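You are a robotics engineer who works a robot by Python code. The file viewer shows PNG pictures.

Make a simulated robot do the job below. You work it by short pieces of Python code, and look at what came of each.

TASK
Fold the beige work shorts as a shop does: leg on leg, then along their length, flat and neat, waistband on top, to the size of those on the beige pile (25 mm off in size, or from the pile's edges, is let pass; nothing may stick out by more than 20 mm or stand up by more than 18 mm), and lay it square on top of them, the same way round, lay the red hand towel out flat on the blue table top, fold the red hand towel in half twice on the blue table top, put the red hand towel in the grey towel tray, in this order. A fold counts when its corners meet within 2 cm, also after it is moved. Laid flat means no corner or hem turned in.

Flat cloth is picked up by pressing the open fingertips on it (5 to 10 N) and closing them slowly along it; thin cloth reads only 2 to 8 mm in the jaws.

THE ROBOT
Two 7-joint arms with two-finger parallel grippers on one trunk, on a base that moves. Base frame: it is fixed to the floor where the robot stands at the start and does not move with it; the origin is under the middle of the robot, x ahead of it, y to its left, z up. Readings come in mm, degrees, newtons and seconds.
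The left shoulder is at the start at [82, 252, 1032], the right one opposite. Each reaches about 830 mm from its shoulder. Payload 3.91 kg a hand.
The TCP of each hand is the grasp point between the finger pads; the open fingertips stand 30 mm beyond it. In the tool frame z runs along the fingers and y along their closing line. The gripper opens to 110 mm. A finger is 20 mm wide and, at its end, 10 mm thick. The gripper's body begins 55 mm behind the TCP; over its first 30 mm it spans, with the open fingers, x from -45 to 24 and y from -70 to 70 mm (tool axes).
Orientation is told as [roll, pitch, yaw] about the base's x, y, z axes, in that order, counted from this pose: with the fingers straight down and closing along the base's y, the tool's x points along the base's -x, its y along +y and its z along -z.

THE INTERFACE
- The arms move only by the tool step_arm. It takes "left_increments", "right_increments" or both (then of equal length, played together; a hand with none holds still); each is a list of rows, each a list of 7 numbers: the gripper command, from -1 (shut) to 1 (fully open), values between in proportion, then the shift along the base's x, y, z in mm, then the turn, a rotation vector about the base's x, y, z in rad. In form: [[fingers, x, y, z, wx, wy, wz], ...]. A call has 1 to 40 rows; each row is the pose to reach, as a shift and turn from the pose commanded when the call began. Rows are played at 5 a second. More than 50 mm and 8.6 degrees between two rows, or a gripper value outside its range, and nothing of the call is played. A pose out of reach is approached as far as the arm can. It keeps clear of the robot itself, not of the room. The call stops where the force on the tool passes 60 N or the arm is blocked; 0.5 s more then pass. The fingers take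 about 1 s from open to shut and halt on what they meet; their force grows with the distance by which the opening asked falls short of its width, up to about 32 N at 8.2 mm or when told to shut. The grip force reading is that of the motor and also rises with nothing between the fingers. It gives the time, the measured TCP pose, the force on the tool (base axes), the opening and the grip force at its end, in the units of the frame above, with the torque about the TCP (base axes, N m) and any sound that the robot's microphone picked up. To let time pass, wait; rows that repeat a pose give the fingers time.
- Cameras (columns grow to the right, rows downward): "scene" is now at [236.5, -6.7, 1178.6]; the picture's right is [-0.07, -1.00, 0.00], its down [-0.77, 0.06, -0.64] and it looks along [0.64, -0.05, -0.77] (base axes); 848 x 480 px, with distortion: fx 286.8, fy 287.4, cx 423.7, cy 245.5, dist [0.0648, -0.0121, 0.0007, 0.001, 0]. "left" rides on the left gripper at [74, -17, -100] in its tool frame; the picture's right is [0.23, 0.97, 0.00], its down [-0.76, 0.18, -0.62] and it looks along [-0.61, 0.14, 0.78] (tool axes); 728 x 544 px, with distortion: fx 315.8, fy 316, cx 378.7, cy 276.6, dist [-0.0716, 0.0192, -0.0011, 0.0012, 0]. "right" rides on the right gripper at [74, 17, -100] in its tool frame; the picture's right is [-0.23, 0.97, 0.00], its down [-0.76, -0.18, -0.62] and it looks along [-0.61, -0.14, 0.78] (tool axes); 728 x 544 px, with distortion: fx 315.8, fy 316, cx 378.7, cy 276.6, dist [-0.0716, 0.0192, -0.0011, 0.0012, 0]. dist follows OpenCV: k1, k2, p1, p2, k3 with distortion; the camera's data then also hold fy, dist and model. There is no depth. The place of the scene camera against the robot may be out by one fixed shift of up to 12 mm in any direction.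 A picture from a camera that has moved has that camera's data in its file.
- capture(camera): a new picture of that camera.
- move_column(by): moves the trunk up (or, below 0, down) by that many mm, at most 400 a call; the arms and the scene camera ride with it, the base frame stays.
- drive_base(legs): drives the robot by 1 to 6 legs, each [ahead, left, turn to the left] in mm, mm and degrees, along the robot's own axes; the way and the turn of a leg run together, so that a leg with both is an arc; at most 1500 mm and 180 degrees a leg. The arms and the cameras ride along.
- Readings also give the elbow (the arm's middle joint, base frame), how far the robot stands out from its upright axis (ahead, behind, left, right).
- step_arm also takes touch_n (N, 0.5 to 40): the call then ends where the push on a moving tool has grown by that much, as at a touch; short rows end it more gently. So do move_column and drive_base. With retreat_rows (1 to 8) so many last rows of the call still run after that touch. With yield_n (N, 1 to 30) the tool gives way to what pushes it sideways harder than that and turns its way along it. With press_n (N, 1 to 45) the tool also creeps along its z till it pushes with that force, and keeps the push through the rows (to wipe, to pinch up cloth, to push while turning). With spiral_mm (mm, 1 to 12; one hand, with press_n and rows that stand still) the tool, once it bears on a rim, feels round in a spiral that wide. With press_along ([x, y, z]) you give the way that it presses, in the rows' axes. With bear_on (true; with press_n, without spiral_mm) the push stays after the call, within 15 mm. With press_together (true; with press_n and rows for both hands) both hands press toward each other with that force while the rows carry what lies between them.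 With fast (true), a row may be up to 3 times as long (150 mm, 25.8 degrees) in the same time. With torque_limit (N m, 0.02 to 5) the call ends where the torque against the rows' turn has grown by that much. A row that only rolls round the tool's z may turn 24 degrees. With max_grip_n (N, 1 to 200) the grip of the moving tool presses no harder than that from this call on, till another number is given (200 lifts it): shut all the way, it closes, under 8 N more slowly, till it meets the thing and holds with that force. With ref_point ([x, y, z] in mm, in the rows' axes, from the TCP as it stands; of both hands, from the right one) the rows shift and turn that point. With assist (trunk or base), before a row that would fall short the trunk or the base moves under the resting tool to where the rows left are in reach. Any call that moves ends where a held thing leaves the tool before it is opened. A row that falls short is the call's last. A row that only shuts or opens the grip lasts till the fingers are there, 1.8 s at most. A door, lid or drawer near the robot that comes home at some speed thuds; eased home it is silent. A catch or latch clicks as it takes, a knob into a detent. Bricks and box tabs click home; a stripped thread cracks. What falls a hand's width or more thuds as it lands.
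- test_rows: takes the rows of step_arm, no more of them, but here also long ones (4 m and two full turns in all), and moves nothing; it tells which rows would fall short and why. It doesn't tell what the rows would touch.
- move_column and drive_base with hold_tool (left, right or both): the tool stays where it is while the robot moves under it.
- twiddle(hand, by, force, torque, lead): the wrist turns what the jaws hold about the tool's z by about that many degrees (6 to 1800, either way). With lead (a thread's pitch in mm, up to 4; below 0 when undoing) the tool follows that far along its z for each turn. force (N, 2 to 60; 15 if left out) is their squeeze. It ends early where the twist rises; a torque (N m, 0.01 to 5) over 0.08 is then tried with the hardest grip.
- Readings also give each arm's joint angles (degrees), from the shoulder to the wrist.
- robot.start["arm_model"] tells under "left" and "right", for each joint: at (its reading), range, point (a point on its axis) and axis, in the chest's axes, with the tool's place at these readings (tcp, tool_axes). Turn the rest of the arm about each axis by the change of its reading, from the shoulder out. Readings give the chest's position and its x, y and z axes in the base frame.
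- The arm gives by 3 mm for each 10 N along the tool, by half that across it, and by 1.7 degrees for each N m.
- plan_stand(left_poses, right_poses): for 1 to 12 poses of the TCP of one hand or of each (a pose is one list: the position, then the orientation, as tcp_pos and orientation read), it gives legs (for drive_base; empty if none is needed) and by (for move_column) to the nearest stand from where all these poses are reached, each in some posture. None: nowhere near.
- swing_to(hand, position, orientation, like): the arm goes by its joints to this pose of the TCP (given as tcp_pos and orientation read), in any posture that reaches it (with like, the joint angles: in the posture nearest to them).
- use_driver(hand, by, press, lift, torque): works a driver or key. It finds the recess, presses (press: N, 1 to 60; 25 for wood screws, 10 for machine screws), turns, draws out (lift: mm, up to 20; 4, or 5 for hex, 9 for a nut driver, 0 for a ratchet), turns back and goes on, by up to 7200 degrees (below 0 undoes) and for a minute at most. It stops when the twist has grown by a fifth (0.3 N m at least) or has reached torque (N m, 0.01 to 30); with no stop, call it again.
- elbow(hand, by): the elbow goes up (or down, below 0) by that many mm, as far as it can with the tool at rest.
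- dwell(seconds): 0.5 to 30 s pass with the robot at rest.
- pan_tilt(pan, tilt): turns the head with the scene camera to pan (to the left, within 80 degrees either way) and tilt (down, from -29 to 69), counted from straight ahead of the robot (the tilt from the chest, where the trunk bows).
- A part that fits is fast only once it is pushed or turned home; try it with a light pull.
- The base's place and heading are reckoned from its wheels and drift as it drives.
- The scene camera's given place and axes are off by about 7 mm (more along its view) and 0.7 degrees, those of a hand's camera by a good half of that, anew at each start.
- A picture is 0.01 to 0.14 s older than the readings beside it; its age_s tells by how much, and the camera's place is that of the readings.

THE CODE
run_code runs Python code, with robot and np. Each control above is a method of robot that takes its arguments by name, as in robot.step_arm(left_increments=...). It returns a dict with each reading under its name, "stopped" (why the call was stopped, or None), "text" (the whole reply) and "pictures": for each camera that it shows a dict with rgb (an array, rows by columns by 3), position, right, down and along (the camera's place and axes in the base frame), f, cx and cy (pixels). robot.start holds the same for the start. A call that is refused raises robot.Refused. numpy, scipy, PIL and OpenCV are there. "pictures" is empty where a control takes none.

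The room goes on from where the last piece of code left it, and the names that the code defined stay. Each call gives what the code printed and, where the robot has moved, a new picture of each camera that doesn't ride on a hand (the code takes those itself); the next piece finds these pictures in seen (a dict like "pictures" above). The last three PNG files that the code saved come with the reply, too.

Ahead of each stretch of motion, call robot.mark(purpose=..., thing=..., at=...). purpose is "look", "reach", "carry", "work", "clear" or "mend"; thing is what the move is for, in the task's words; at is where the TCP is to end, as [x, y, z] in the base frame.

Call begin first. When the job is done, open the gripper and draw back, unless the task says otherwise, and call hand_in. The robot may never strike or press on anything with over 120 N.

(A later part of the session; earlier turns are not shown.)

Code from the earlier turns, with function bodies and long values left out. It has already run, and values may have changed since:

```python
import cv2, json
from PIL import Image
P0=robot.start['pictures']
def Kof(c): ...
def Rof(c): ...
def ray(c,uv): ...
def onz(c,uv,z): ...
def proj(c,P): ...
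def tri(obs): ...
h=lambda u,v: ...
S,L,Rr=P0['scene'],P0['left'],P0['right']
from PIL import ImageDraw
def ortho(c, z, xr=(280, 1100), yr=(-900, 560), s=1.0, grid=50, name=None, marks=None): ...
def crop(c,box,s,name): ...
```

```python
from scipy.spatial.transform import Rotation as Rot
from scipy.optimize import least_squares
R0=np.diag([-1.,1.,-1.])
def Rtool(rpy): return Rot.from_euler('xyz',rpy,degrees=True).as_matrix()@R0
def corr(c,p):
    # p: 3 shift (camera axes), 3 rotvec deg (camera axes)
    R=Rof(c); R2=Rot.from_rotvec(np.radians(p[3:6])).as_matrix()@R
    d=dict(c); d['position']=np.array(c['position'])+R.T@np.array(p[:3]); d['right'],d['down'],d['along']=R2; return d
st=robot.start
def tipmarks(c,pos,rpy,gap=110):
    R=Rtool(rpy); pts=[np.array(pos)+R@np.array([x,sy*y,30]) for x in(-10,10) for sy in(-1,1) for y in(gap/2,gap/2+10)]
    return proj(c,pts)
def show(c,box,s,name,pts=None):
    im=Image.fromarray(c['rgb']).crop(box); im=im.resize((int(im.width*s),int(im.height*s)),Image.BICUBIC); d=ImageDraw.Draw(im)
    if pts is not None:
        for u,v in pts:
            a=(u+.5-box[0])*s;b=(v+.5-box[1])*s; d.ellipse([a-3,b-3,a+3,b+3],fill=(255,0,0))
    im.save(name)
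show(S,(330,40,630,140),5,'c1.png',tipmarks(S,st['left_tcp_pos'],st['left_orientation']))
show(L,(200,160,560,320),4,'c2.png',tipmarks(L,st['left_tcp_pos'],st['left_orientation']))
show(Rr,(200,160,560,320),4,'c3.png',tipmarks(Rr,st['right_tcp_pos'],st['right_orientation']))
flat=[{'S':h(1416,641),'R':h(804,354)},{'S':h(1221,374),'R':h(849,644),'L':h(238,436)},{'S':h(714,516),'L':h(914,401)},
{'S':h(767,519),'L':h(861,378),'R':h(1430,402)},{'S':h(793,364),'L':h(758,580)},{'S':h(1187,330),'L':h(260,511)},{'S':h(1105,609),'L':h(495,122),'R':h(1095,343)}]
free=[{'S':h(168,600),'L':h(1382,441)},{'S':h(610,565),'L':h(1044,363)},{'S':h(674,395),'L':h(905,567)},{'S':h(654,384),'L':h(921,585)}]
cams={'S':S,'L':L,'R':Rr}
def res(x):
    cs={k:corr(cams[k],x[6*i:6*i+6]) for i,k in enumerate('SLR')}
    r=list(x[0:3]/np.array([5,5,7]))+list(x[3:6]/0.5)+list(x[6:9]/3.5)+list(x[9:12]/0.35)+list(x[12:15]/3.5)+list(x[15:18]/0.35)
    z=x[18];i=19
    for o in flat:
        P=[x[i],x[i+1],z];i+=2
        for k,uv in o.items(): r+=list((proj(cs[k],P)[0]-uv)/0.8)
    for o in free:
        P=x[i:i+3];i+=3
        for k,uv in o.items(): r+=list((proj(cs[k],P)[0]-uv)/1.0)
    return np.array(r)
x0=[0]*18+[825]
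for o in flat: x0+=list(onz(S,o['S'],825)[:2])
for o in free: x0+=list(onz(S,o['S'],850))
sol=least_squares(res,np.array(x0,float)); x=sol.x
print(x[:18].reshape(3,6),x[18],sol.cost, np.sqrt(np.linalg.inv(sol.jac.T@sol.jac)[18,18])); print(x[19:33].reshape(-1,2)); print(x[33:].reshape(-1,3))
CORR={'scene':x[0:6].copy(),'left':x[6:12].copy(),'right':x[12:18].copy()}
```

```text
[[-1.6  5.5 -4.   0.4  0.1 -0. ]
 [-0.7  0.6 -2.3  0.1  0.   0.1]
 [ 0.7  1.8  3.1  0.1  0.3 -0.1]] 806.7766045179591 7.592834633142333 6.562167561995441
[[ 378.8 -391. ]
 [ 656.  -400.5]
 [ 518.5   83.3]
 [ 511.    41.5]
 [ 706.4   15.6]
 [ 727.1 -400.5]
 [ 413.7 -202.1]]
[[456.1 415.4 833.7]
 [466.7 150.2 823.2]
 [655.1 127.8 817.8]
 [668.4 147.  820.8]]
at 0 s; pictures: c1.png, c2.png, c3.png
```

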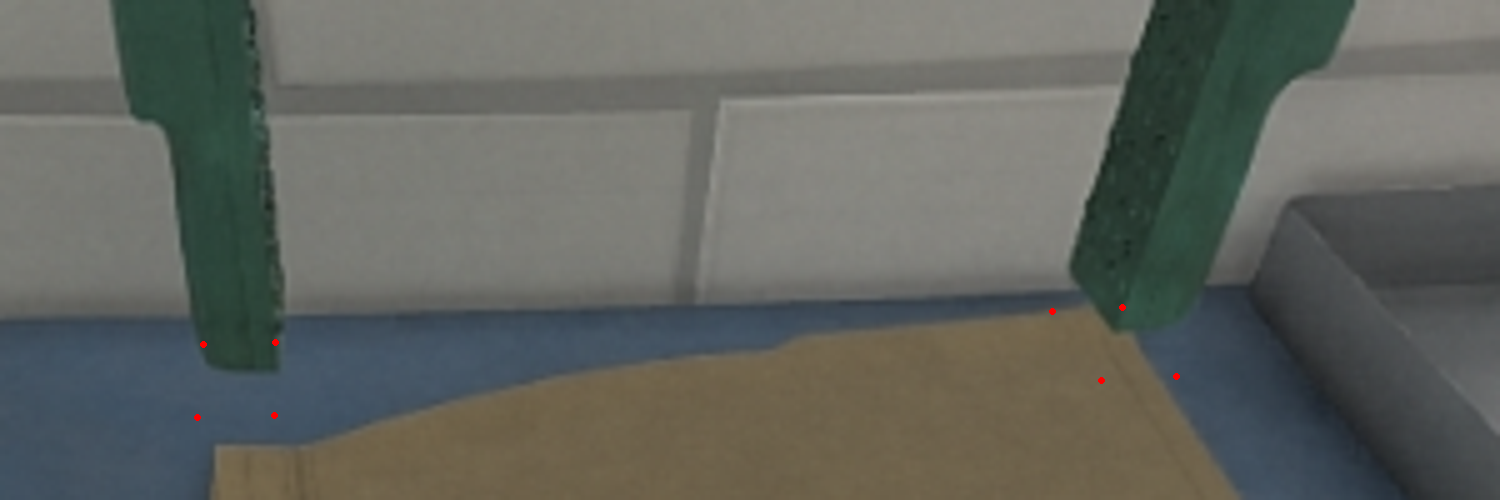

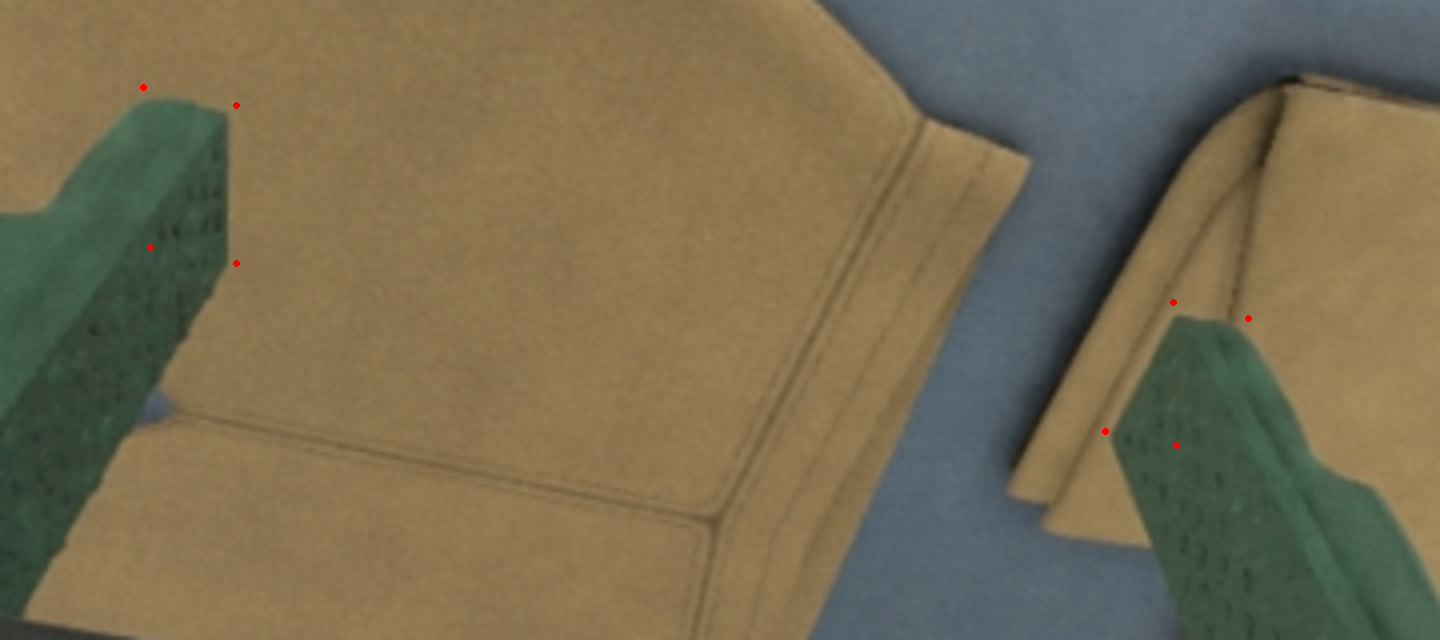

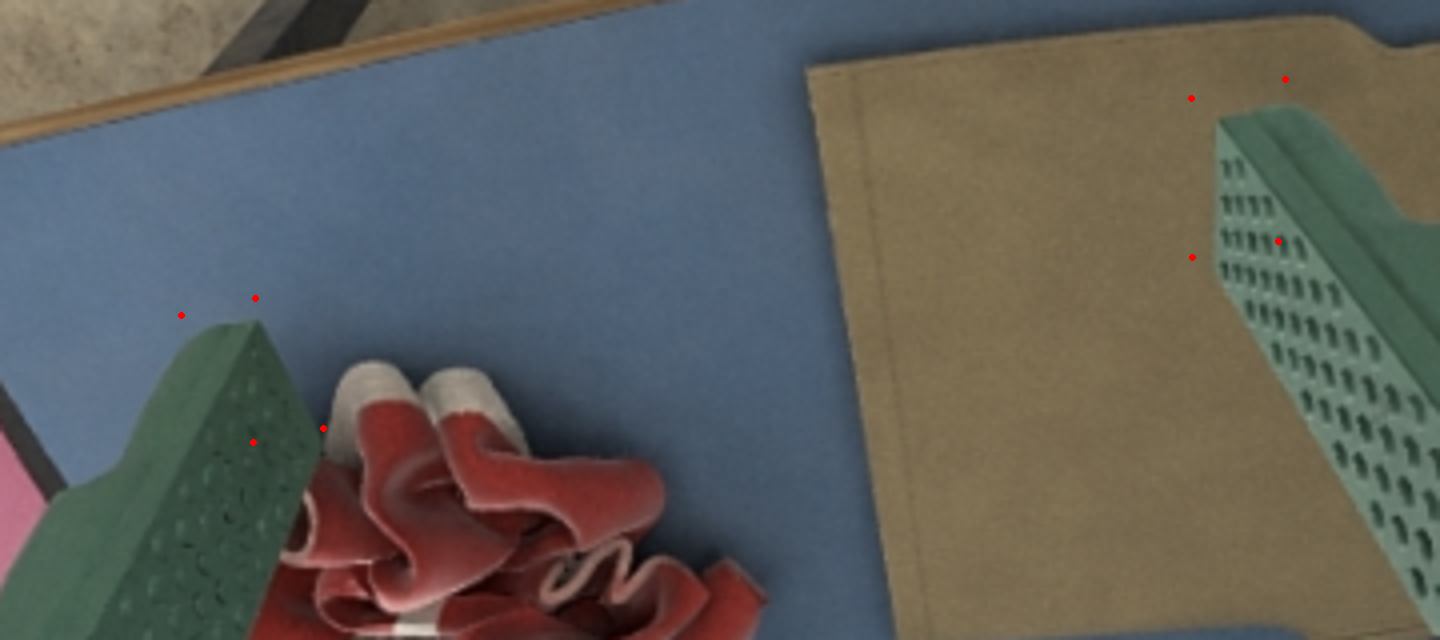

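```python
def cu(box,s,a,b): return ((a+.5)/s-.5+box[0],(b+.5)/s-.5+box[1])
def tp(hand,x,y,st=st): return np.array(st[hand+'_tcp_pos'])+Rtool(st[hand+'_orientation'])@np.array([x,y,30])
b1=(330,40);b2=(200,160)
fix=[('S',tp('left',10,55),cu(b1,5,279,370),2.5),('S',tp('left',10,-55),cu(b1,5,1120,330),2.5),('S',tp('left',-10,-55),cu(b1,5,1070,272),2.5),
('L',tp('left',10,-55),cu(b2,4,228,113),1.),('L',tp('left',-10,-55),cu(b2,4,228,264),1.),('L',tp('left',10,55),cu(b2,4,1177,316),1.),('L',tp('left',-10,55),cu(b2,4,1112,440),1.),
('R',tp('right',10,-55),cu(b2,4,259,320),1.),('R',tp('right',10,55),cu(b2,4,1219,119),1.),('R',tp('right',-10,55),cu(b2,4,1214,276),1.)]
def res2(x):
    r=list(res(x)); cs={k:corr(cams[k],x[6*i:6*i+6]) for i,k in enumerate('SLR')}
    for k,P,uv,sg in fix: r+=list((proj(cs[k],P)[0]-uv)/sg)
    return np.array(r)
sol=least_squares(res2,x); x=sol.x
print(x[:18].reshape(3,6).round(2),x[18],sol.cost, np.sqrt(np.linalg.inv(sol.jac.T@sol.jac)[18,18])); print(x[19:33].reshape(-1,2)); print(x[33:].reshape(-1,3)); print(sol.fun[-20:])
CORR={'scene':x[0:6].copy(),'left':x[6:12].copy(),'right':x[12:18].copy()}
ortho(corr(S,CORR['scene']),x[18],name='o_s.png',s=1.2)
for yaw in (0,90,-90):
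  for pit in (0,-25):
    r=robot.plan_stand(left_poses=[[900,50,840,0,pit,yaw],[520,60,840,0,0,yaw]],right_poses=[[1000,-380,840,0,pit,yaw],[400,-360,840,0,0,yaw]])
    print(yaw,pit,r['text'])
```

```text
[[-2.5  4.7 -1.8  0.8 -0.1 -0. ]
 [ 0.6 -1.1  1.4 -0.   0.2  0.2]
 [-0.6 -4.3  3.   0.6  0.3 -0.2]] 802.9029248175833 18.952924565330097 2.624369372592097
[[ 377.7 -392.4]
 [ 656.1 -401.4]
 [ 518.2   83.1]
 [ 510.6   41.6]
 [ 705.2   15.2]
 [ 726.3 -400.7]
 [ 413.2 -202.3]]
[[457.2 417.4 827.8]
 [466.7 150.1 819.5]
 [654.4 127.3 813.6]
 [667.8 146.4 816.5]]
[ 1.  -0.7 -0.3 -0.3 -0.2 -1.1  0.5 -0.5  0.6  1.5 -0.1 -1.3 -1.   0.3 -0.1  0.3 -0.6 -0.9  0.6 -0. ]
0 0 legs: None
by: None
0 -25 legs: None
by: None
90 0 legs: None
by: None
90 -25 legs: None
by: None
-90 0 legs: None
by: None
-90 -25 legs: None
by: None
at 0 s; pictures: scene, o_s.png
```

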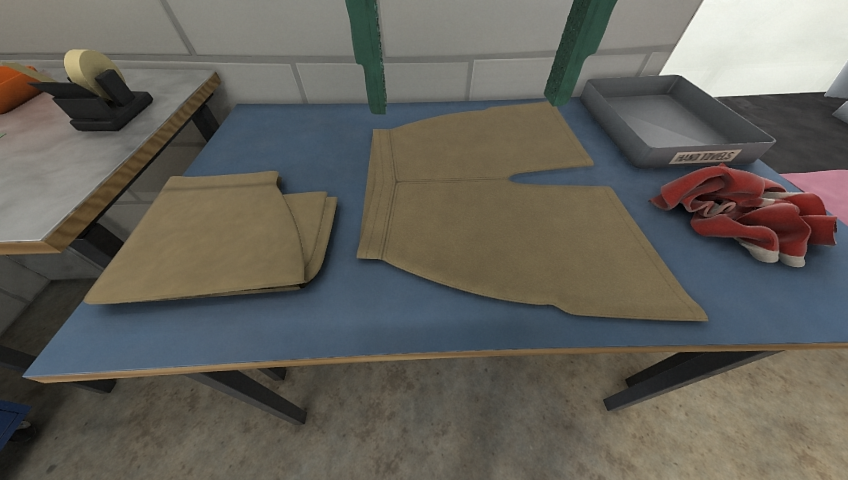

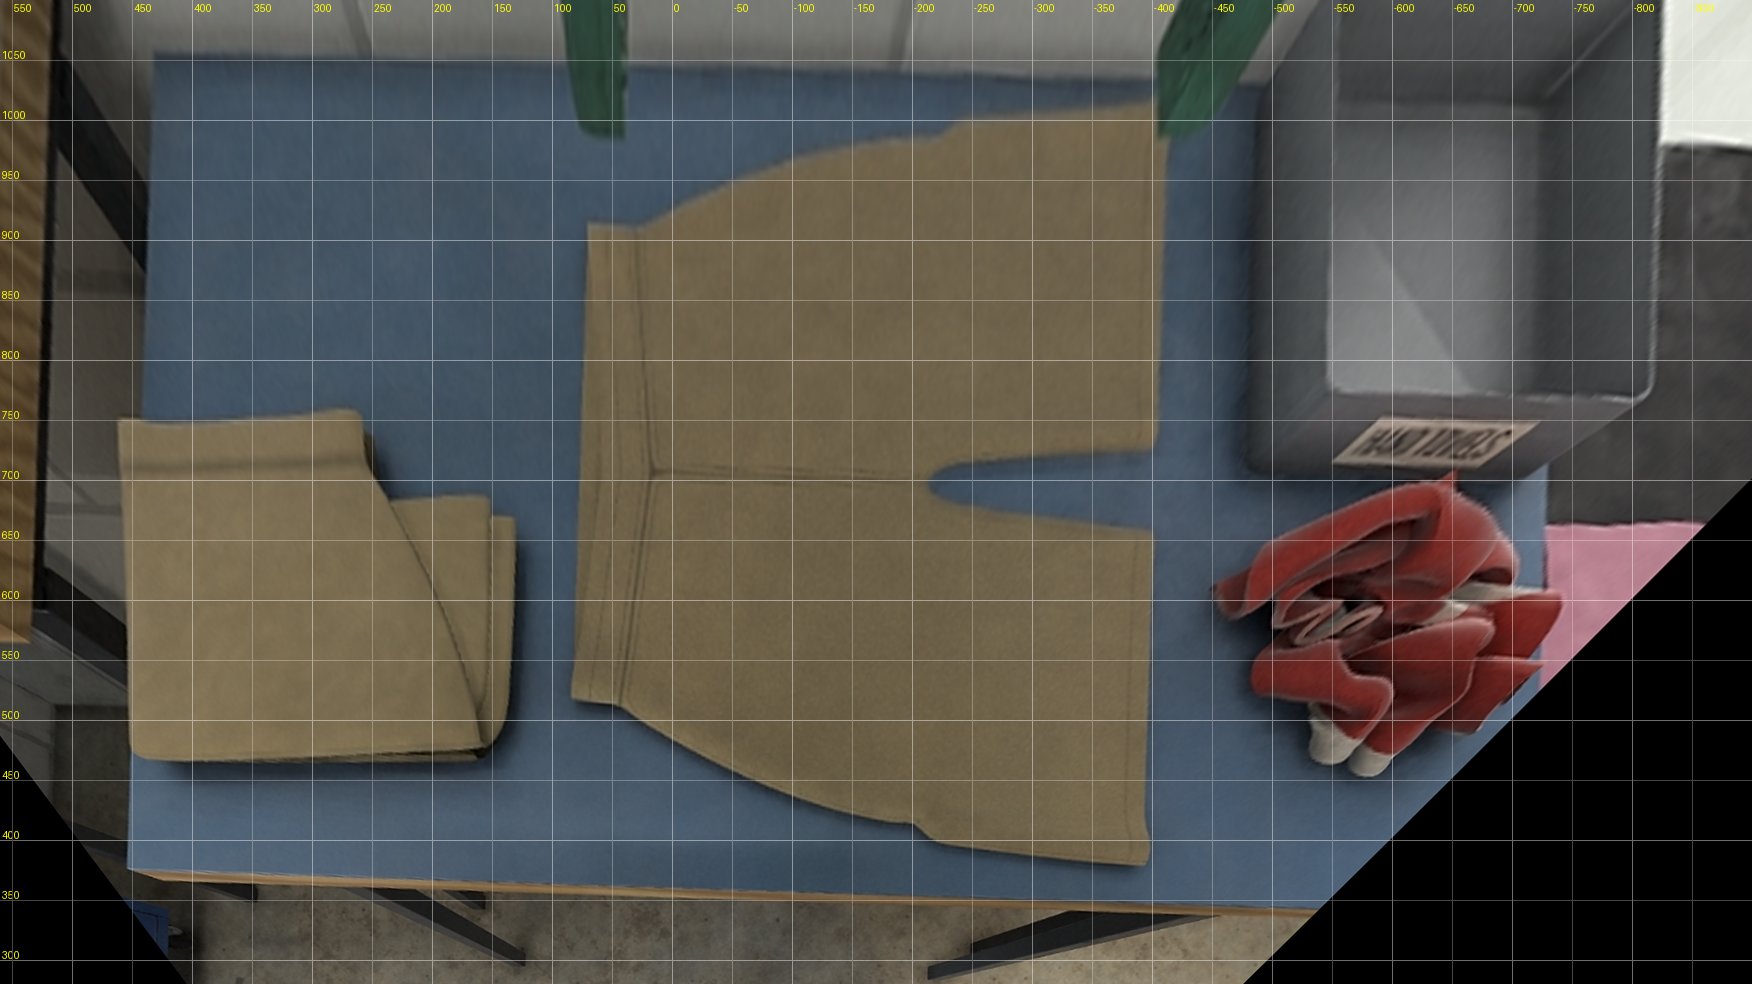

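```python
for pit in (0,-20,-35,-50):
  for lx,rx in ((900,1000),(900,900),(800,800)):
    r=robot.plan_stand(left_poses=[[lx,50,830,0,pit,0]],right_poses=[[rx,-380,830,0,pit,0]])
    print(pit,lx,rx,r['text'].replace('\n',' '))
print(Rtool([0,-35,0]))
r=robot.test_rows(right_increments=[[1,400,0,-270,0,0,0],[1,500,0,-270,0,-.5,0],[1,600,0,-270,0,-.7,0],[1,700,0,-270,0,-.7,0]]);print(r['text'])
```

```text
0 900 1000 legs: None by: None
0 900 900 legs: [[300.0, -150.0, 0.0]] by: 100.0
0 800 800 legs: [[225.0, -75.0, 0.0]] by: 0.0
-20 900 1000 legs: [[300.0, -75.0, 0.0]] by: 100.0
-20 900 900 legs: [[300.0, -75.0, 0.0]] by: 100.0
-20 800 800 legs: [[150.0, -150.0, 0.0]] by: 0.0
-35 900 1000 legs: [[300.0, 75.0, 0.0]] by: 0.0
-35 900 900 legs: [[225.0, -75.0, 0.0]] by: 0.0
-35 800 800 legs: [[150.0, 0.0, 0.0]] by: 0.0
-50 900 1000 legs: [[300.0, 75.0, 0.0]] by: 0.0
-50 900 900 legs: [[225.0, 0.0, 0.0]] by: 0.0
-50 800 800 legs: [[150.0, 0.0, 0.0]] by: 0.0
[[-0.8  0.   0.6]
 [ 0.   1.   0. ]
 [-0.6  0.  -0.8]]
right hand would fall short: row 1, 2, 3, 4 (row 1: joint 2 at its end (1 is at the shoulder); short by 10.0 mm and 0.0 degrees; no clear posture reaches the last pose from here; it does with the base 200.0 mm ahead and 0.0 to the left and the trunk moved by -150.0; with assist the robot looks for a place from which the rows are in reach)
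at 0 s; pictures: scene
```

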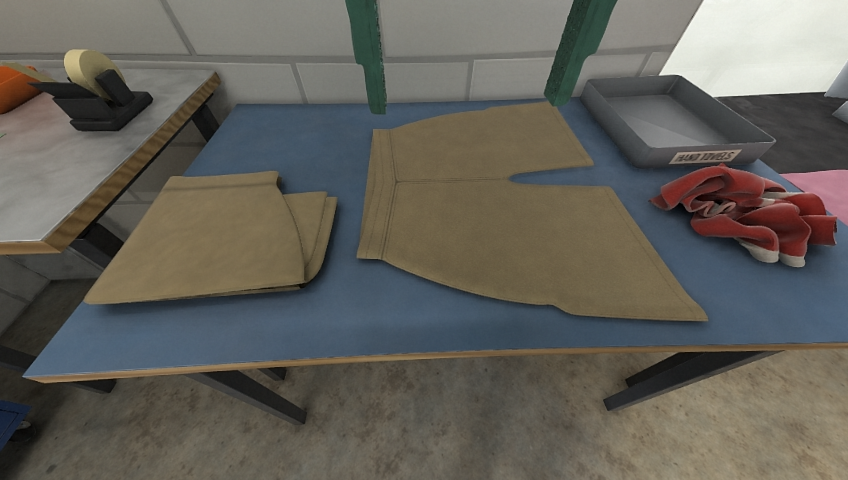

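```python
Sc=corr(S,CORR['scene'])
for uv in [(305,424),(605,410),(283,379),(626,384)]: print(onz(Sc,uv,0))
robot.mark(purpose='look',thing='blue table top',at=[431,-50,1114])
r=robot.pan_tilt(pan=0,tilt=69); print(r['text'])
c=r['pictures']['scene'] if 'scene' in r['pictures'] else robot.capture(camera='scene')['pictures']['scene']
print({a:b for a,b in c.items() if a!='rgb'})
S1=c
```

```text
[428.2 390.7   0. ]
[ 395.8 -655.7    0. ]
[580.4 500.8   0. ]
[ 472.6 -772.2    0. ]
time: 1.0
left_tcp_pos: [431.1, -49.8, 1114.0]
left_orientation: [0.2, -0.2, 0.0]
left_contact_force: [-0.1, 0.1, 0.1]
left_moment: [-0.01, -0.02, 0.0]
left_finger_gap: 110.0
left_grip_force: 0.2
left_joint angles: [156.4, 2.5, -82.5, 78.0, 120.5, -104.2, 81.4]
left_elbow: [361.8, 237.1, 1215.1]
right_tcp_pos: [292.8, -400.4, 1109.2]
right_orientation: [0.2, 0.2, 0.1]
right_contact_force: [0.0, 0.0, 0.1]
right_moment: [0.01, 0.0, 0.0]
right_finger_gap: 110.0
right_grip_force: 0.1
right_joint angles: [61.3, 131.3, 1.2, 120.2, 138.8, -96.7, 23.1]
right_elbow: [7.1, -501.9, 1241.8]
trunk travel left (down, up): [-293.0, 221.0]
robot x, y, heading: [0.0, 1.4, 0.1]
stands out: [480.0, 320.0, 310.0, 580.0]
chest position: [65.2, -0.1, 1043.7]
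chest axes: [[0.8294, 0.0, -0.5586], [0.0, 1.0, 0.0], [0.5586, 0.0, 0.8294]]
head pan, tilt: [-3.9, 51.9]
cut short: leg 1
{'position': array([ 234.5,   -5.9, 1176. ]), 'right': array([-0.1, -1. ,  0. ]), 'down': array([-0.8,  0.1, -0.6]), 'along': array([ 0.6, -0. , -0.8]), 'f': 286.8, 'cx': 423.7, 'cy': 245.5, 'fy': 287.4, 'dist': array([ 0.1, -0. ,  0. ,  0. ,  0. ]), 'model': 'radial', 'age_s': 0.046}
at 1 s; pictures: scene
```

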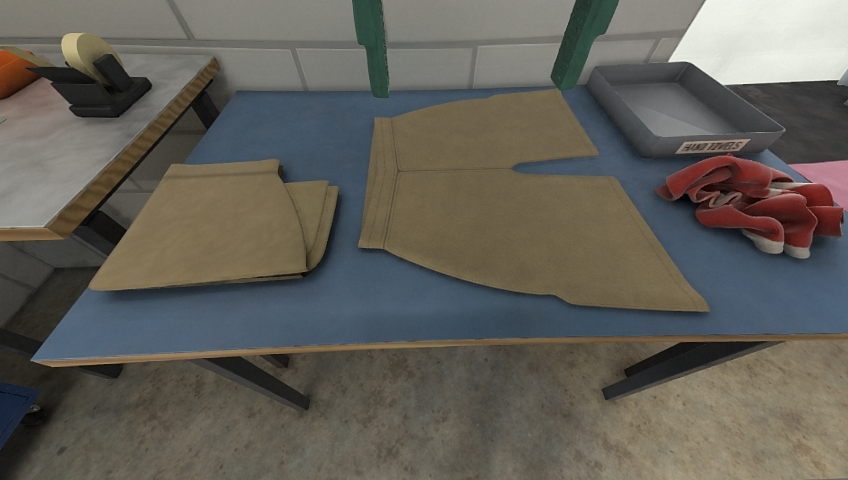

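```python
AM=robot.start['arm_model']
last=r
def chest_of(rd): return np.array(rd['chest position']),np.array(rd['chest axes']).T
def fk(hand,q,ch):
    m=AM[hand]; Rm=np.eye(3); t=np.zeros(3); pts=[]
    for i in range(7):
        p=np.array(m['point'][i]); a=np.array(m['axis'][i]); a=a/np.linalg.norm(a)
        pts.append(Rm@p+t)
        Ri=Rot.from_rotvec(a*np.radians(q[i]-m['at'][i])).as_matrix()
        t=Rm@(p-Ri@p)+t; Rm=Rm@Ri
    cp,cR=ch
    return cp+cR@(Rm@np.array(m['tcp'])+t), cR@Rm@np.array(m['tool_axes']).T, [cp+cR@p for p in pts]
ch0=chest_of(st)
for hd in('left','right'):
    p,R,pts=fk(hd,st[hd+'_joint angles'],ch0); print(p,np.array(pts)); print(R.round(2))
def ik(hand,pos,R,ch,q0,w=0.02):
    rg=np.array(AM[hand]['range']); mid=rg.mean(1); hw=(rg[:,1]-rg[:,0])/2
    def f(q):
        p,Rq,_=fk(hand,q,ch)
        return np.concatenate([p-pos,200*Rot.from_matrix(Rq@R.T).as_rotvec(),1.0*((q-mid)/hw)**3,w*0.1*(q-q0)])
    s=least_squares(f,np.clip(q0,rg[:,0]+1,rg[:,1]-1),bounds=(rg[:,0],rg[:,1]))
    return s.x,np.linalg.norm(s.fun[:3]),np.degrees(np.linalg.norm(s.fun[3:6])/200)
rng=np.random.default_rng(0)
def iks(hand,pos,rpy,ch,n=10):
    rg=np.array(AM[hand]['range']); out=[]
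    for k in range(n):
        q,e,ea=ik(hand,np.array(pos,float),Rtool(rpy),ch,rng.uniform(rg[:,0],rg[:,1]),w=0)
        if e<3 and ea<1.5 and not any(np.abs(q-o[0]).max()<8 for o in out): out.append((q,fk(hand,q,ch)[2][3]))
    return out
for hd,pos,rpy in [('right',[745,-220,830],[0,-25,0]),('left',[650,220,830],[0,-25,0]),('right',[300,-220,830],[0,-45,0]),('right',[500,-220,830],[0,0,0]),('left',[500,220,830],[0,0,0])]:
    print(hd,pos,rpy)
    for q,e in iks(hd,pos,rpy,ch0): print('   ',q,e)
```

```text
[ 430.9  -49.9 1114.1] [[  81.8  181.9 1032.5]
 [  81.8  251.9 1032.5]
 [ 166.   256.2 1086.1]
 [ 361.4  236.7 1214.9]
 [ 400.3  149.8 1253.5]
 [ 430.1  -50.7 1304. ]
 [ 430.3  -50.5 1249.1]]
[[-1.  0.  0.]
 [ 0.  1.  0.]
 [-0.  0. -1.]]
[ 292.6 -400.7 1109.2] [[  81.8 -182.1 1032.5]
 [  81.8 -252.1 1032.5]
 [  51.6 -327.1 1091.1]
 [   7.4 -501.6 1241.9]
 [ 102.6 -482.7 1275.4]
 [ 293.4 -401.2 1299.2]
 [ 293.3 -401.  1244.2]]
[[-1. -0. -0.]
 [-0.  1.  0.]
 [ 0.  0. -1.]]
right [745, -220, 830] [0, -25, 0]
    [113.7  24.6 -74.7  59.9  62.4 -73.8  34.9] [ 392.7 -364.6  984.5]
    [ 142.4  -23.   139.3   59.9 -116.2  -43.1  -28.2] [ 386.9 -140.1 1110. ]
    [ 122.4   25.5  -92.9   59.8 -104.6   65.9 -141.9] [ 394.9 -368.1 1022.4]
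left [650, 220, 830] [0, -25, 0]
    [-43.2 142.9  65.9  91.5  77.8 -59.3  59.9] [ 359.4  430.9 1083.1]
    [114.3  39.5 -81.1  91.5  62.9 -77.3  53. ] [354.3 440.8 990.8]
    [ 79.9 -23.   20.1  91.5 151.4 103.5 160.4] [324.4 131.3 836.9]
right [300, -220, 830] [0, -45, 0]
right [500, -220, 830] [0, 0, 0]
    [-35.5 136.6  61.3 109.3  99.8 -72.   60.6] [ 330.3 -461.4 1110.2]
    [123.8  47.4 -91.9 109.3  89.2 -88.1  61.9] [ 329.1 -476.7 1030.8]
    [ 125.4   47.3  -94.   109.3  -90.1   86.9 -118. ] [ 329.4 -476.4 1036.5]
left [500, 220, 830] [0, 0, 0]
    [ 125.3   47.4  -93.9  109.3  -90.1   86.9 -118.1] [ 329.2  476.5 1036.5]
    [123.8  47.4 -91.9 109.3  89.2 -88.1  61.9] [ 329.   476.8 1030.7]
at 1 s; pictures: none, as the robot has not moved
```

```python
def chk(hand,path,ch,q0,verbose=True):
    q=np.array(q0,float); out=[]
    for pos,R in path:
        if np.shape(R)==(3,): R=Rtool(R)
        q,e,ea=ik(hand,np.array(pos,float),R,ch,q)
        rg=np.array(AM[hand]['range']); mg=np.minimum(q-rg[:,0],rg[:,1]-q)
        if verbose: print('  ',np.array(pos),q,'err %.0f %.1f'%(e,ea),'marg %.0f j%d'%(mg.min(),mg.argmin()+1),'elb',fk(hand,q,ch)[2][3])
        out.append(q)
    return out
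qn=[123.8,47.4,-91.9,109.3,89.2,-88.1,61.9]
for bx,by,up in [(60,-150,100)]:
    ch=(ch0[0]+[bx,by,up],ch0[1]); print(bx,by,up)
    chk('right',[(p,[0,0,90]) for p in ([414,-372,950],[414,-372,830],[330,-372,950],[300,-372,1030],[450,-372,1080],[600,-380,1000],[720,-385,840],[760,-385,840])],ch,qn)
    chk('left',[(p,[0,0,-90]) for p in ([547,65,950],[547,65,830],[450,65,900],[380,65,950],[450,65,980],[550,65,920],[600,65,840],[650,65,840])],ch,qn)
    chk('left',[(p,[0,0,0]) for p in ([470,-190,950],[470,-190,830],[470,-190,1100])],ch,qn)
    chk('right',[(p,[0,0,180]) for p in ([690,-190,950],[690,-190,830],[690,-190,1100])],ch,[123.8,47.4,-91.9,109.3,89.2,-88.1,-100])
```

```text
60 -150 100
   [ 414 -372  950] [125.1  58.9 -89.5 140.5  91.5 -90.5  -8.4] err 0 0.0 marg 4 j4 elb [ 339.4 -671.4 1136.8]
   [ 414 -372  830] [105.   57.5 -93.9 136.   68.5 -83.7  -9.9] err 0 0.0 marg 8 j4 elb [ 334.1 -666.7 1064.5]
   [ 330 -372  950] [ 147.    54.9 -113.5  144.   103.5  -79.3   -6. ] err 35 9.3 marg 0 j4 elb [ 343.3 -658.5 1205.3]
   [ 300 -372 1030] [151.5  56.6 -93.9 144.  124.1 -91.6  -3.2] err 44 10.0 marg 0 j4 elb [ 327.3 -663.4 1227.1]
   [ 450 -372 1080] [ 141.1   54.4  -82.   127.3  111.5 -101.   -14.3] err 0 0.0 marg 14 j6 elb [ 348.9 -655.2 1200.8]
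   [ 600 -380 1000] [132.1  44.2 -91.4  98.8  96.4 -93.4 -35.3] err 0 0.0 marg 22 j6 elb [ 398.5 -612.8 1168.7]
   [ 720 -385  840] [112.6  26.4 -87.2  58.7  82.4 -82.8 -57.5] err 0 0.0 marg 32 j6 elb [ 447.3 -523.3 1072.6]
   [ 760 -385  840] [112.   15.7 -81.6  36.3  79.1 -83.8 -69.6] err 0 0.0 marg 31 j6 elb [ 464.  -463.5 1069. ]
   [547  65 950] [126.3  47.9 -91.6 112.3  91.5 -89.5 -25.7] err 0 0.0 marg 25 j6 elb [ 386.8  329.  1141.9]
   [547  65 830] [110.1  46.5 -92.2 108.7  77.  -81.6 -26.6] err 0 0.0 marg 33 j6 elb [ 385.   322.8 1071.6]
   [450  65 900] [118.5  55.2 -92.6 132.5  82.8 -86.9 -12.4] err 0 0.0 marg 11 j4 elb [ 355.2  358.1 1110.6]
   [380  65 950] [126.5  57.8 -90.9 144.   93.9 -90.1  -3.8] err 8 2.1 marg 0 j4 elb [ 344.5  367.4 1141.1]
   [450  65 980] [129.7  55.3 -88.6 132.7  96.5 -92.3 -12.4] err 0 0.0 marg 11 j4 elb [ 354.9  358.4 1154.6]
   [550  65 920] [122.6  47.6 -92.2 111.5  87.9 -87.3 -26.1] err 0 0.0 marg 28 j6 elb [ 388.2  327.5 1125.4]
   [600  65 840] [112.4  41.5 -91.5  96.6  80.3 -82.  -34.1] err 0 0.0 marg 33 j6 elb [ 405.4  299.9 1077.9]
   [650  65 840] [112.7  35.5 -90.3  82.9  81.7 -82.2 -42. ] err 0 0.0 marg 33 j6 elb [ 424.5  270.9 1076.2]
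   [ 470 -190  950] [129.3   7.9 -94.  104.6  94.3 -85.5  96.4] err 0 0.0 marg 29 j6 elb [ 474.3  117.9 1161.7]
   [ 470 -190  830] [113.9   7.3 -99.1 101.1  78.1 -81.9  95.5] err 0 0.0 marg 30 j2 elb [ 469.7  114.6 1069.5]
   [ 470 -190 1100] [144.1   7.5 -84.1  97.7 111.  -95.4  92.3] err 0 0.0 marg 20 j6 elb [ 454.2  115.7 1250.3]
   [ 690 -190  950] [ 125.3    6.9  -91.2   58.5   91.7  -89.8 -128.4] err 0 0.0 marg 25 j6 elb [ 475.7 -412.2 1140. ]
   [ 690 -190  830] [ 112.6    4.9  -90.5   53.6   81.7  -82.1 -130.7] err 0 0.0 marg 28 j2 elb [ 469.3 -400.9 1066.4]
   [ 690 -190 1100] [ 139.8    2.8  -89.5   48.4  101.1 -101.4 -133.3] err 0 0.0 marg 14 j6 elb [ 462.9 -388.4 1223.8]
at 1 s; pictures: none, as the robot has not moved
```

```python
from scipy.interpolate import CubicSpline, PchipInterpolator
from scipy.spatial.transform import Slerp
GR={'left':1.0,'right':1.0}
def gv(gap): return float(np.clip(gap/110*2-1,-1,1))
def pose(hand): return np.array(last[hand+'_tcp_pos'],float),Rtool(last[hand+'_orientation'])
def asR(R): return Rtool(R) if np.shape(R)==(3,) else np.array(R)
def mkrows(hand,wps,n,ease=True,ts=None,hold=0):
    # wps: list of (pos, R or rpy or None, grip or None); smooth path from the present pose
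    p0,Rs=pose(hand); P=[p0];RR=[Rs];G=[GR[hand]]
    for p,R,g in wps:
        P.append(np.array(p,float) if p is not None else P[-1]); RR.append(asR(R) if R is not None else RR[-1]); G.append(g if g is not None else G[-1])
    P=np.array(P)
    if ts is None:
        d=[max(np.linalg.norm(P[i+1]-P[i]),330*Rot.from_matrix(RR[i+1]@RR[i].T).magnitude(),1.) for i in range(len(P)-1)]
        t=np.concatenate([[0],np.cumsum(d)])
    else: t=np.concatenate([[0],ts]).astype(float)
    t=t/t[-1]; u=np.arange(1,n+1)/n
    if ease: u=0.45*u+0.55*(3*u**2-2*u**3)
    u=np.clip(u,0,1)
    pp=PchipInterpolator(t,P)(u); rr=Slerp(t,Rot.from_matrix(np.array(RR)))(u); gg=np.interp(u,t,G)
    rows=[[float(gg[i])]+list(map(float,pp[i]-p0))+list(map(float,(rr[i]*Rot.from_matrix(Rs).inv()).as_rotvec())) for i in range(n)]
    return rows+[rows[-1]]*hold
def okrows(rows,lim=49,al=8.4):
    a=np.vstack([np.zeros(7),rows]); 
    dr=(Rot.from_rotvec(a[1:,4:])*Rot.from_rotvec(a[:-1,4:]).inv()).magnitude()
    return np.linalg.norm(np.diff(a[:,1:4],axis=0),axis=1).max()<=lim and np.degrees(dr).max()<=al
def plan(left=None,right=None,n=None,vmax=45,**kw):
    for k in ([n] if n else range(2,41)):
        d={}
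        if left: d['left_increments']=mkrows('left',left,k,**kw)
        if right: d['right_increments']=mkrows('right',right,k,**kw)
        if all(okrows(v,49 if n else vmax) for v in d.values()): return d
    raise Exception('too long')
def brief(r):
    print('t',r['time'],'stopped',r['stopped'])
    for hd in('left','right'):
        print(' ',hd,r[hd+'_tcp_pos'],r[hd+'_orientation'],'F',r[hd+'_contact_force'],'gap',r[hd+'_finger_gap'],'gf',r[hd+'_grip_force'],'q',np.round(r[hd+'_joint angles']).astype(int).tolist())
    known=('time','left_','right_','trunk','robot x','stands','chest','head')
    for l in r['text'].split('\n'):
        if not l.startswith(known): print('  >',l)
def upd(r):
    global last
    last=r; brief(r); return r
def run(d,test=True,**kw):
    if test:
        t=robot.test_rows(**d)['text']
        if 'fall short' in t and 'no row' not in t.lower(): print('TEST:',t); raise Exception('would fall short')
    r=robot.step_arm(**d,**kw)
    for hd in('left','right'):
        if hd+'_increments' in d: GR[hd]=d[hd+'_increments'][-1][0]
    return upd(r)
def cap(name): 
    return corr(robot.capture(camera=name)['pictures'][name],CORR[name])
ch=ch0
qs=chk('right',[(p,[0,0,88]) for p in ([414,-372,950],[414,-372,830],[380,-372,950],[355,-372,1110])],ch,qn)
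chk('left',[(p,[0,0,-92]) for p in ([547,65,950],[547,65,830],[412,65,990])],ch,qn)
q0=np.array(last['right_joint angles'])
for u in np.linspace(0,1,7): print(fk('right',q0+(qs[0]-q0)*u,ch)[0])
d=plan(left=[([547,65,950],[0,0,-92],gv(45))]); print(len(d['left_increments']),robot.test_rows(**d)['text'])
```

```text
[ 414 -372  950] [ 130.9   75.6  -77.6  120.8  101.6 -105.4  -41.1] err 0 0.0 marg 10 j6 elb [ 191.4 -567.1 1052.4]
   [ 414 -372  830] [111.4  78.  -78.5 124.2  87.4 -90.8 -42.1] err 0 0.0 marg 20 j4 elb [ 178.5 -571.5 1017.1]
   [ 380 -372  950] [ 126.9   80.   -71.6  127.2  103.6 -106.4  -38.7] err 0 0.0 marg 9 j6 elb [ 167.  -574.9 1046.4]
   [ 355 -372 1110] [ 170.    73.   -92.9  115.9  122.8 -115.   -36.6] err 16 4.7 marg 0 j6 elb [ 170.3 -561.6 1122.2]
   [547  65 950] [137.7  19.2 -91.   85.  102.6 -94.6 -25.8] err 0 0.0 marg 20 j6 elb [ 396.8  333.  1108.9]
   [547  65 830] [125.3  20.1 -94.   88.3  91.4 -86.5 -24. ] err 0 0.0 marg 29 j6 elb [ 404.5  338.4 1038.1]
   [412  65 990] [142.8  25.6 -84.2 112.3 111.1 -96.1  -3.3] err 0 0.0 marg 19 j6 elb [ 377.1  368.7 1136.6]
[ 292.6 -400.7 1109.2]
[ 290.1 -439.4 1076.2]
[ 300.4 -455.8 1035.7]
[ 322.9 -451.4  997.7]
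[ 352.7 -431.1  969.3]
[ 384.5 -402.1  953.4]
[ 414. -372.  950.]
14 every row is in reach
at 1 s; pictures: scene
```

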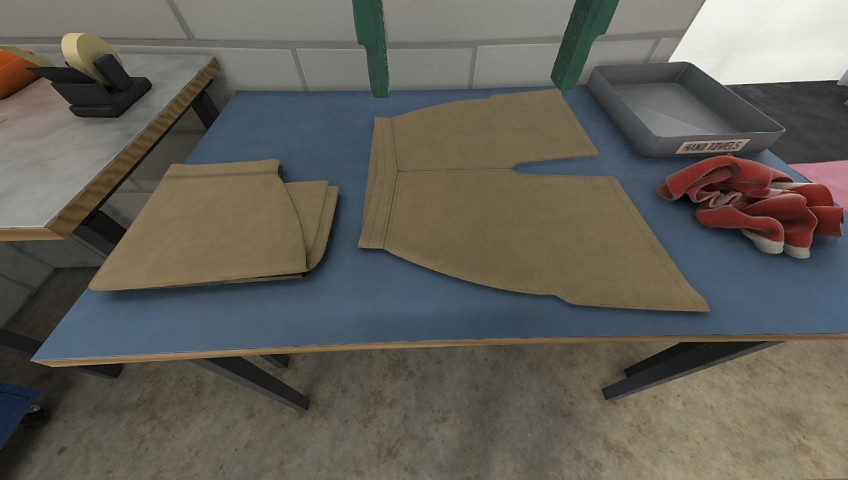

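```python
robot.mark(purpose='reach',thing='beige work shorts',at=[414,-372,950])
upd(robot.move_column(by=130))
for k in ('chest position','chest axes','trunk travel left (down, up)','head pan, tilt','stands out'): print(k,last[k])
ch=chest_of(last)
qs=chk('right',[(p,[0,0,88]) for p in ([414,-372,950],[414,-372,830],[380,-372,950],[355,-372,1110])],ch,qn)
chk('left',[(p,[0,0,-92]) for p in ([547,65,950],[547,65,830],[412,65,990])],ch,qn)
q0=np.array(last['right_joint angles'])
for u in np.linspace(0,1,7): print(fk('right',q0+(qs[0]-q0)*u,ch)[0])
S2,L2,R2=[robot.capture(camera=k)['pictures'][k] for k in('scene','left','right')]
st2=last
print({a:np.round(b,4).tolist() for a,b in S2.items() if a not in('rgb','model')})
Image.fromarray(L2['rgb']).resize((1456,1088),Image.LANCZOS).save('c1.png')
Image.fromarray(S2['rgb']).resize((1696,960),Image.LANCZOS).save('c2.png')
```

```text
t 3.2 stopped None
  left [431.5, -49.5, 1243.0] [0.2, -0.1, 0.0] F [0.1, 0.5, -0.7] gap 110.0 gf 0.1 q [136, -1, -69, 72, 106, -115, 81]
  right [293.6, -401.0, 1238.5] [0.0, 0.4, 0.2] F [0.2, 0.1, -0.1] gap 110.0 gf 0.1 q [44, 124, 12, 117, 134, -101, 29]
chest position [39.7, -0.3, 1169.5]
chest axes [[0.9111, 0.0001, -0.4123], [-0.0001, 1.0, 0.0001], [0.4123, -0.0001, 0.9111]]
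trunk travel left (down, up) [-423.0, 91.0]
head pan, tilt [-3.9, 51.9]
stands out [480.0, 280.0, 310.0, 610.0]
   [ 414 -372  950] [106.4  74.7 -84.9 119.2  87.  -88.8 -43.6] err 0 0.0 marg 25 j4 elb [ 173.6 -565.5 1147.9]
   [ 414 -372  830] [ 84.7  70.9 -80.5 113.6  73.6 -76.9 -44.2] err 0 0.0 marg 30 j4 elb [ 179.5 -557.  1097.8]
   [ 380 -372  950] [101.   79.4 -79.5 126.1  86.5 -89.3 -41.5] err 0 0.0 marg 18 j4 elb [ 146.7 -574.  1145.8]
   [ 355 -372 1110] [ 128.5   78.7  -78.1  125.1  107.9 -109.2  -38.2] err 0 0.0 marg 6 j6 elb [ 147.8 -572.8 1190.4]
   [547  65 950] [115.5  17.9 -95.5  81.6  91.9 -85.1 -28.5] err 0 0.0 marg 30 j6 elb [ 383.7  325.9 1165.3]
   [547  65 830] [100.5  16.  -93.6  75.8  78.7 -79.7 -30.8] err 0 0.0 marg 35 j6 elb [ 376.1  314.8 1080.9]
   [412  65 990] [122.8  25.8 -96.  113.7  96.1 -84.9  -4.7] err 0 0.0 marg 30 j6 elb [ 367.6  369.6 1204.4]
[ 293.4 -400.9 1238.6]
[ 301.8 -445.8 1190. ]
[ 316.8 -466.2 1131.9]
[ 338.9 -462.2 1073.2]
[ 365.  -439.  1021.4]
[ 390.9 -405.5  980.1]
[ 414. -372.  950.]
{'position': [190.6, -6.0, 1314.2], 'right': [-0.0672, -0.9977, -0.0001], 'down': [-0.785, 0.0529, -0.6173], 'along': [0.6159, -0.0414, -0.7867], 'f': 286.8, 'cx': 423.7, 'cy': 245.5, 'fy': 287.4, 'dist': [0.0648, -0.0121, 0.0007, 0.001, 0.0], 'age_s': 0.053}
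at 3 s; pictures: scene, c1.png, c2.png
```

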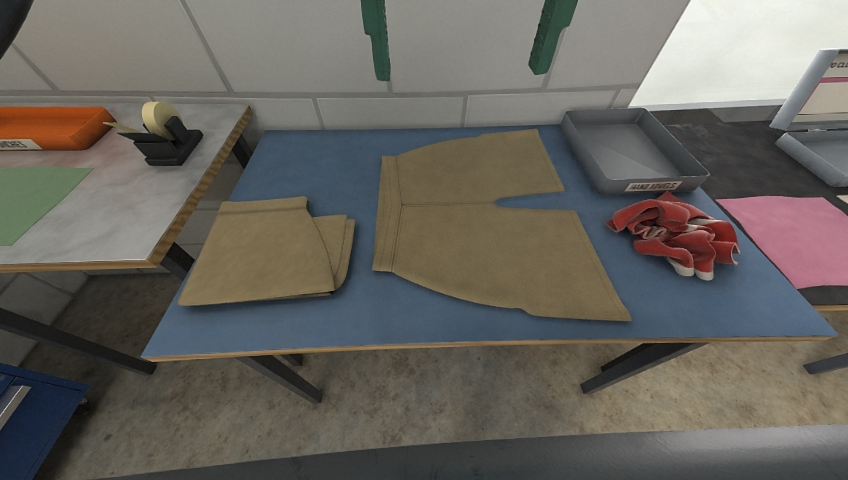

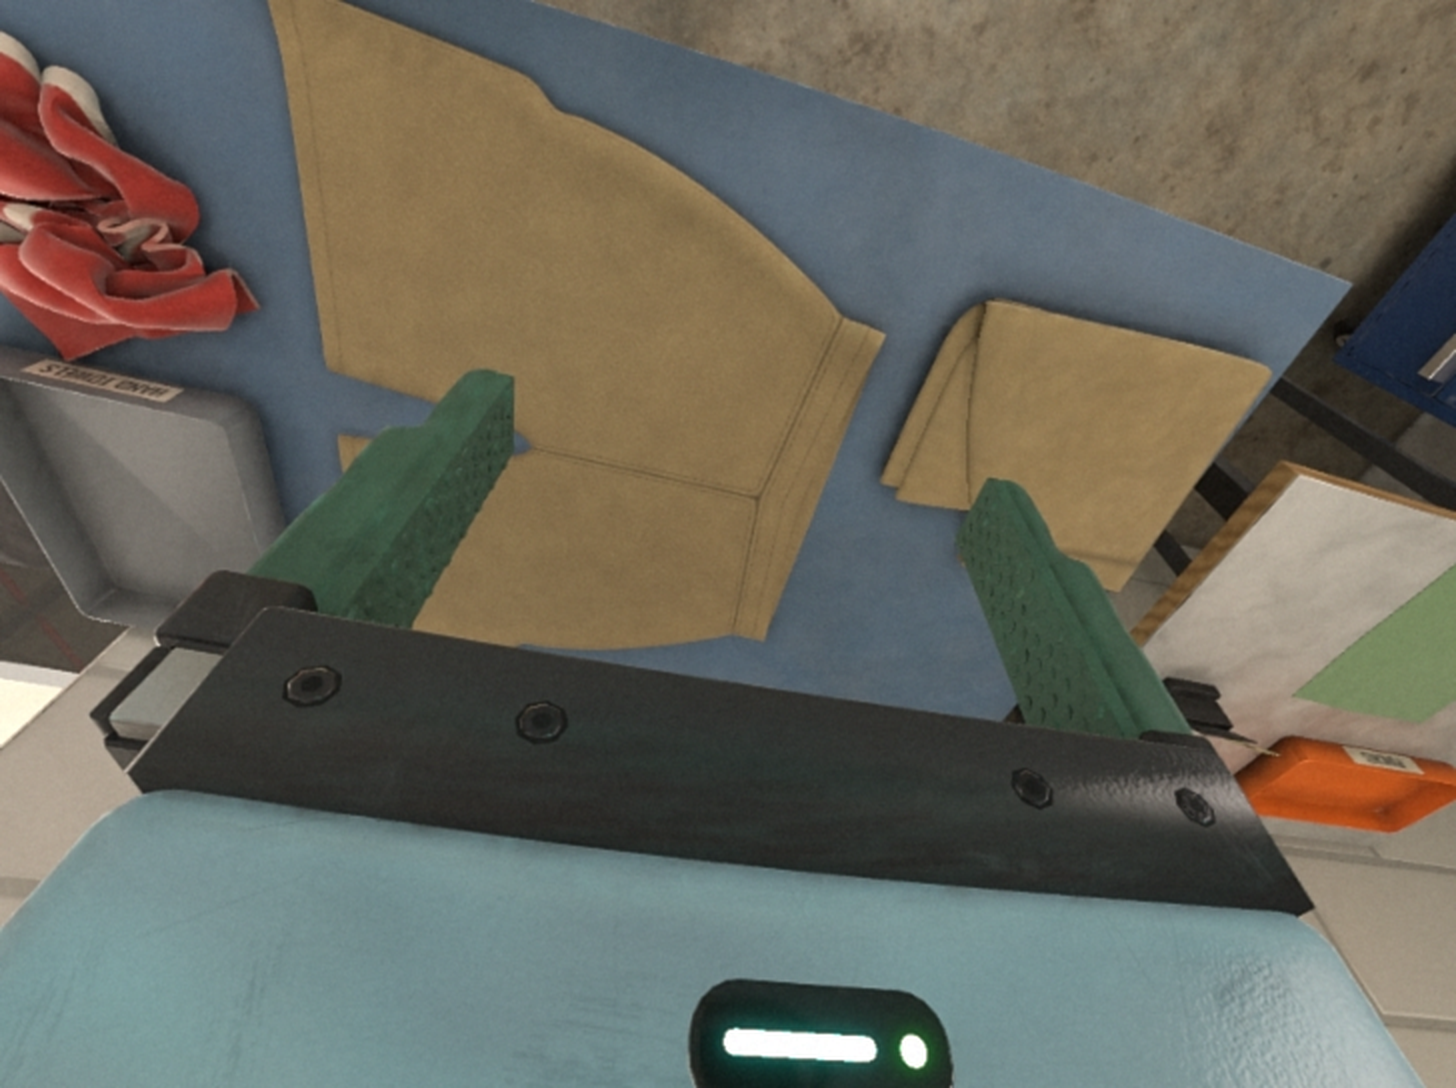

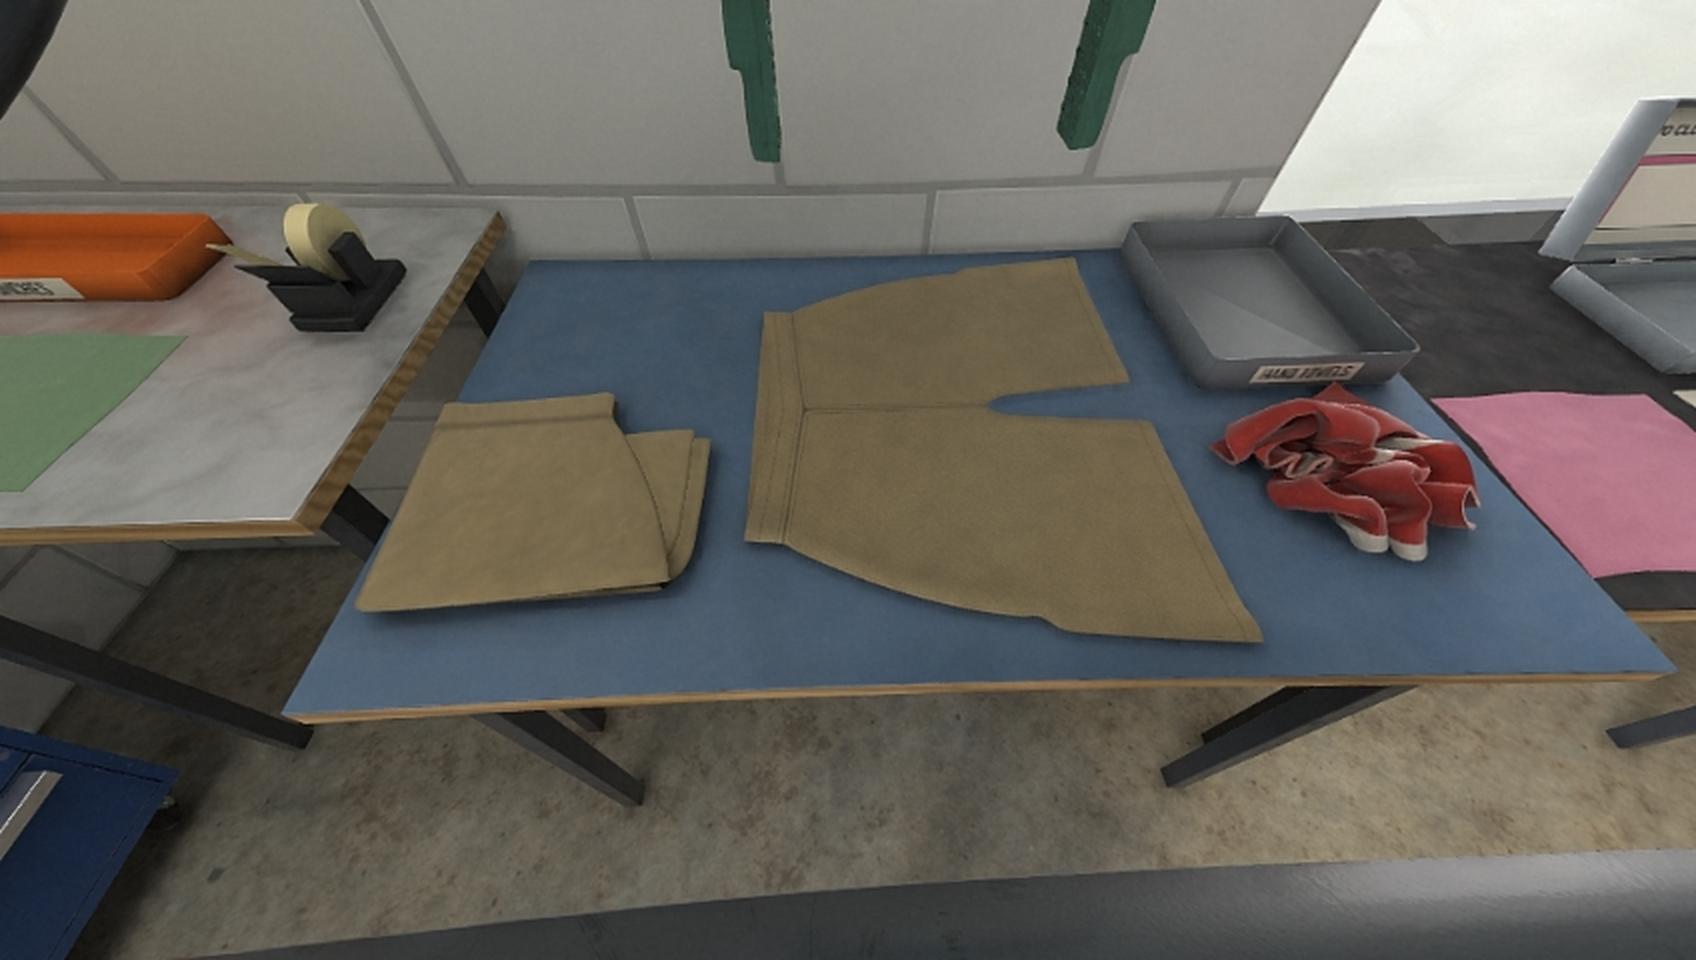

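```python
robot.mark(purpose='reach',thing='beige work shorts',at=[414,-372,930])
upd(robot.swing_to(hand='right',position=[414,-372,930],orientation=[0,0,88],like=[112,66,-90,119,88,-86,-43]))
robot.mark(purpose='reach',thing='beige work shorts',at=[547,65,900])
d=plan(left=[([547,65,900],[0,0,-92],gv(45))],right=[([414,-372,900],[0,0,88],gv(45))])
run(d)
S3,L3,R3=[robot.capture(camera=k)['pictures'][k] for k in('scene','left','right')]; st3=last
Image.fromarray(L3['rgb']).resize((1456,1088),Image.LANCZOS).save('c1.png')
Image.fromarray(R3['rgb']).resize((1456,1088),Image.LANCZOS).save('c2.png')
```

```text
t 7.1 stopped None
  left [430.6, -49.6, 1243.9] [0.2, -0.2, 0.0] F [-0.4, 0.7, -0.7] gap 110.0 gf 0.0 q [136, -1, -69, 73, 106, -115, 81]
  right [414.2, -371.6, 930.5] [0.0, 0.1, 88.0] F [0.0, 0.0, -0.2] gap 110.0 gf 0.1 q [106, 74, -88, 119, 85, -86, -44]
t 10.4 stopped None
  left [547.2, 65.0, 899.6] [-0.2, 0.1, -92.2] F [-0.6, 0.8, -0.3] gap 45.0 gf 0.1 q [110, 17, -96, 80, 87, -83, -29]
  right [414.1, -372.1, 899.3] [0.0, 0.1, 87.9] F [0.4, 0.0, 0.1] gap 45.0 gf 0.1 q [103, 74, -90, 118, 82, -82, -43]
  > left joints allow a turn about the tool's z of: [140.0, -200.0]
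  > right joints allow a turn about the tool's z of: [210.0, -120.0]
at 10 s; pictures: scene, c1.png, c2.png
```

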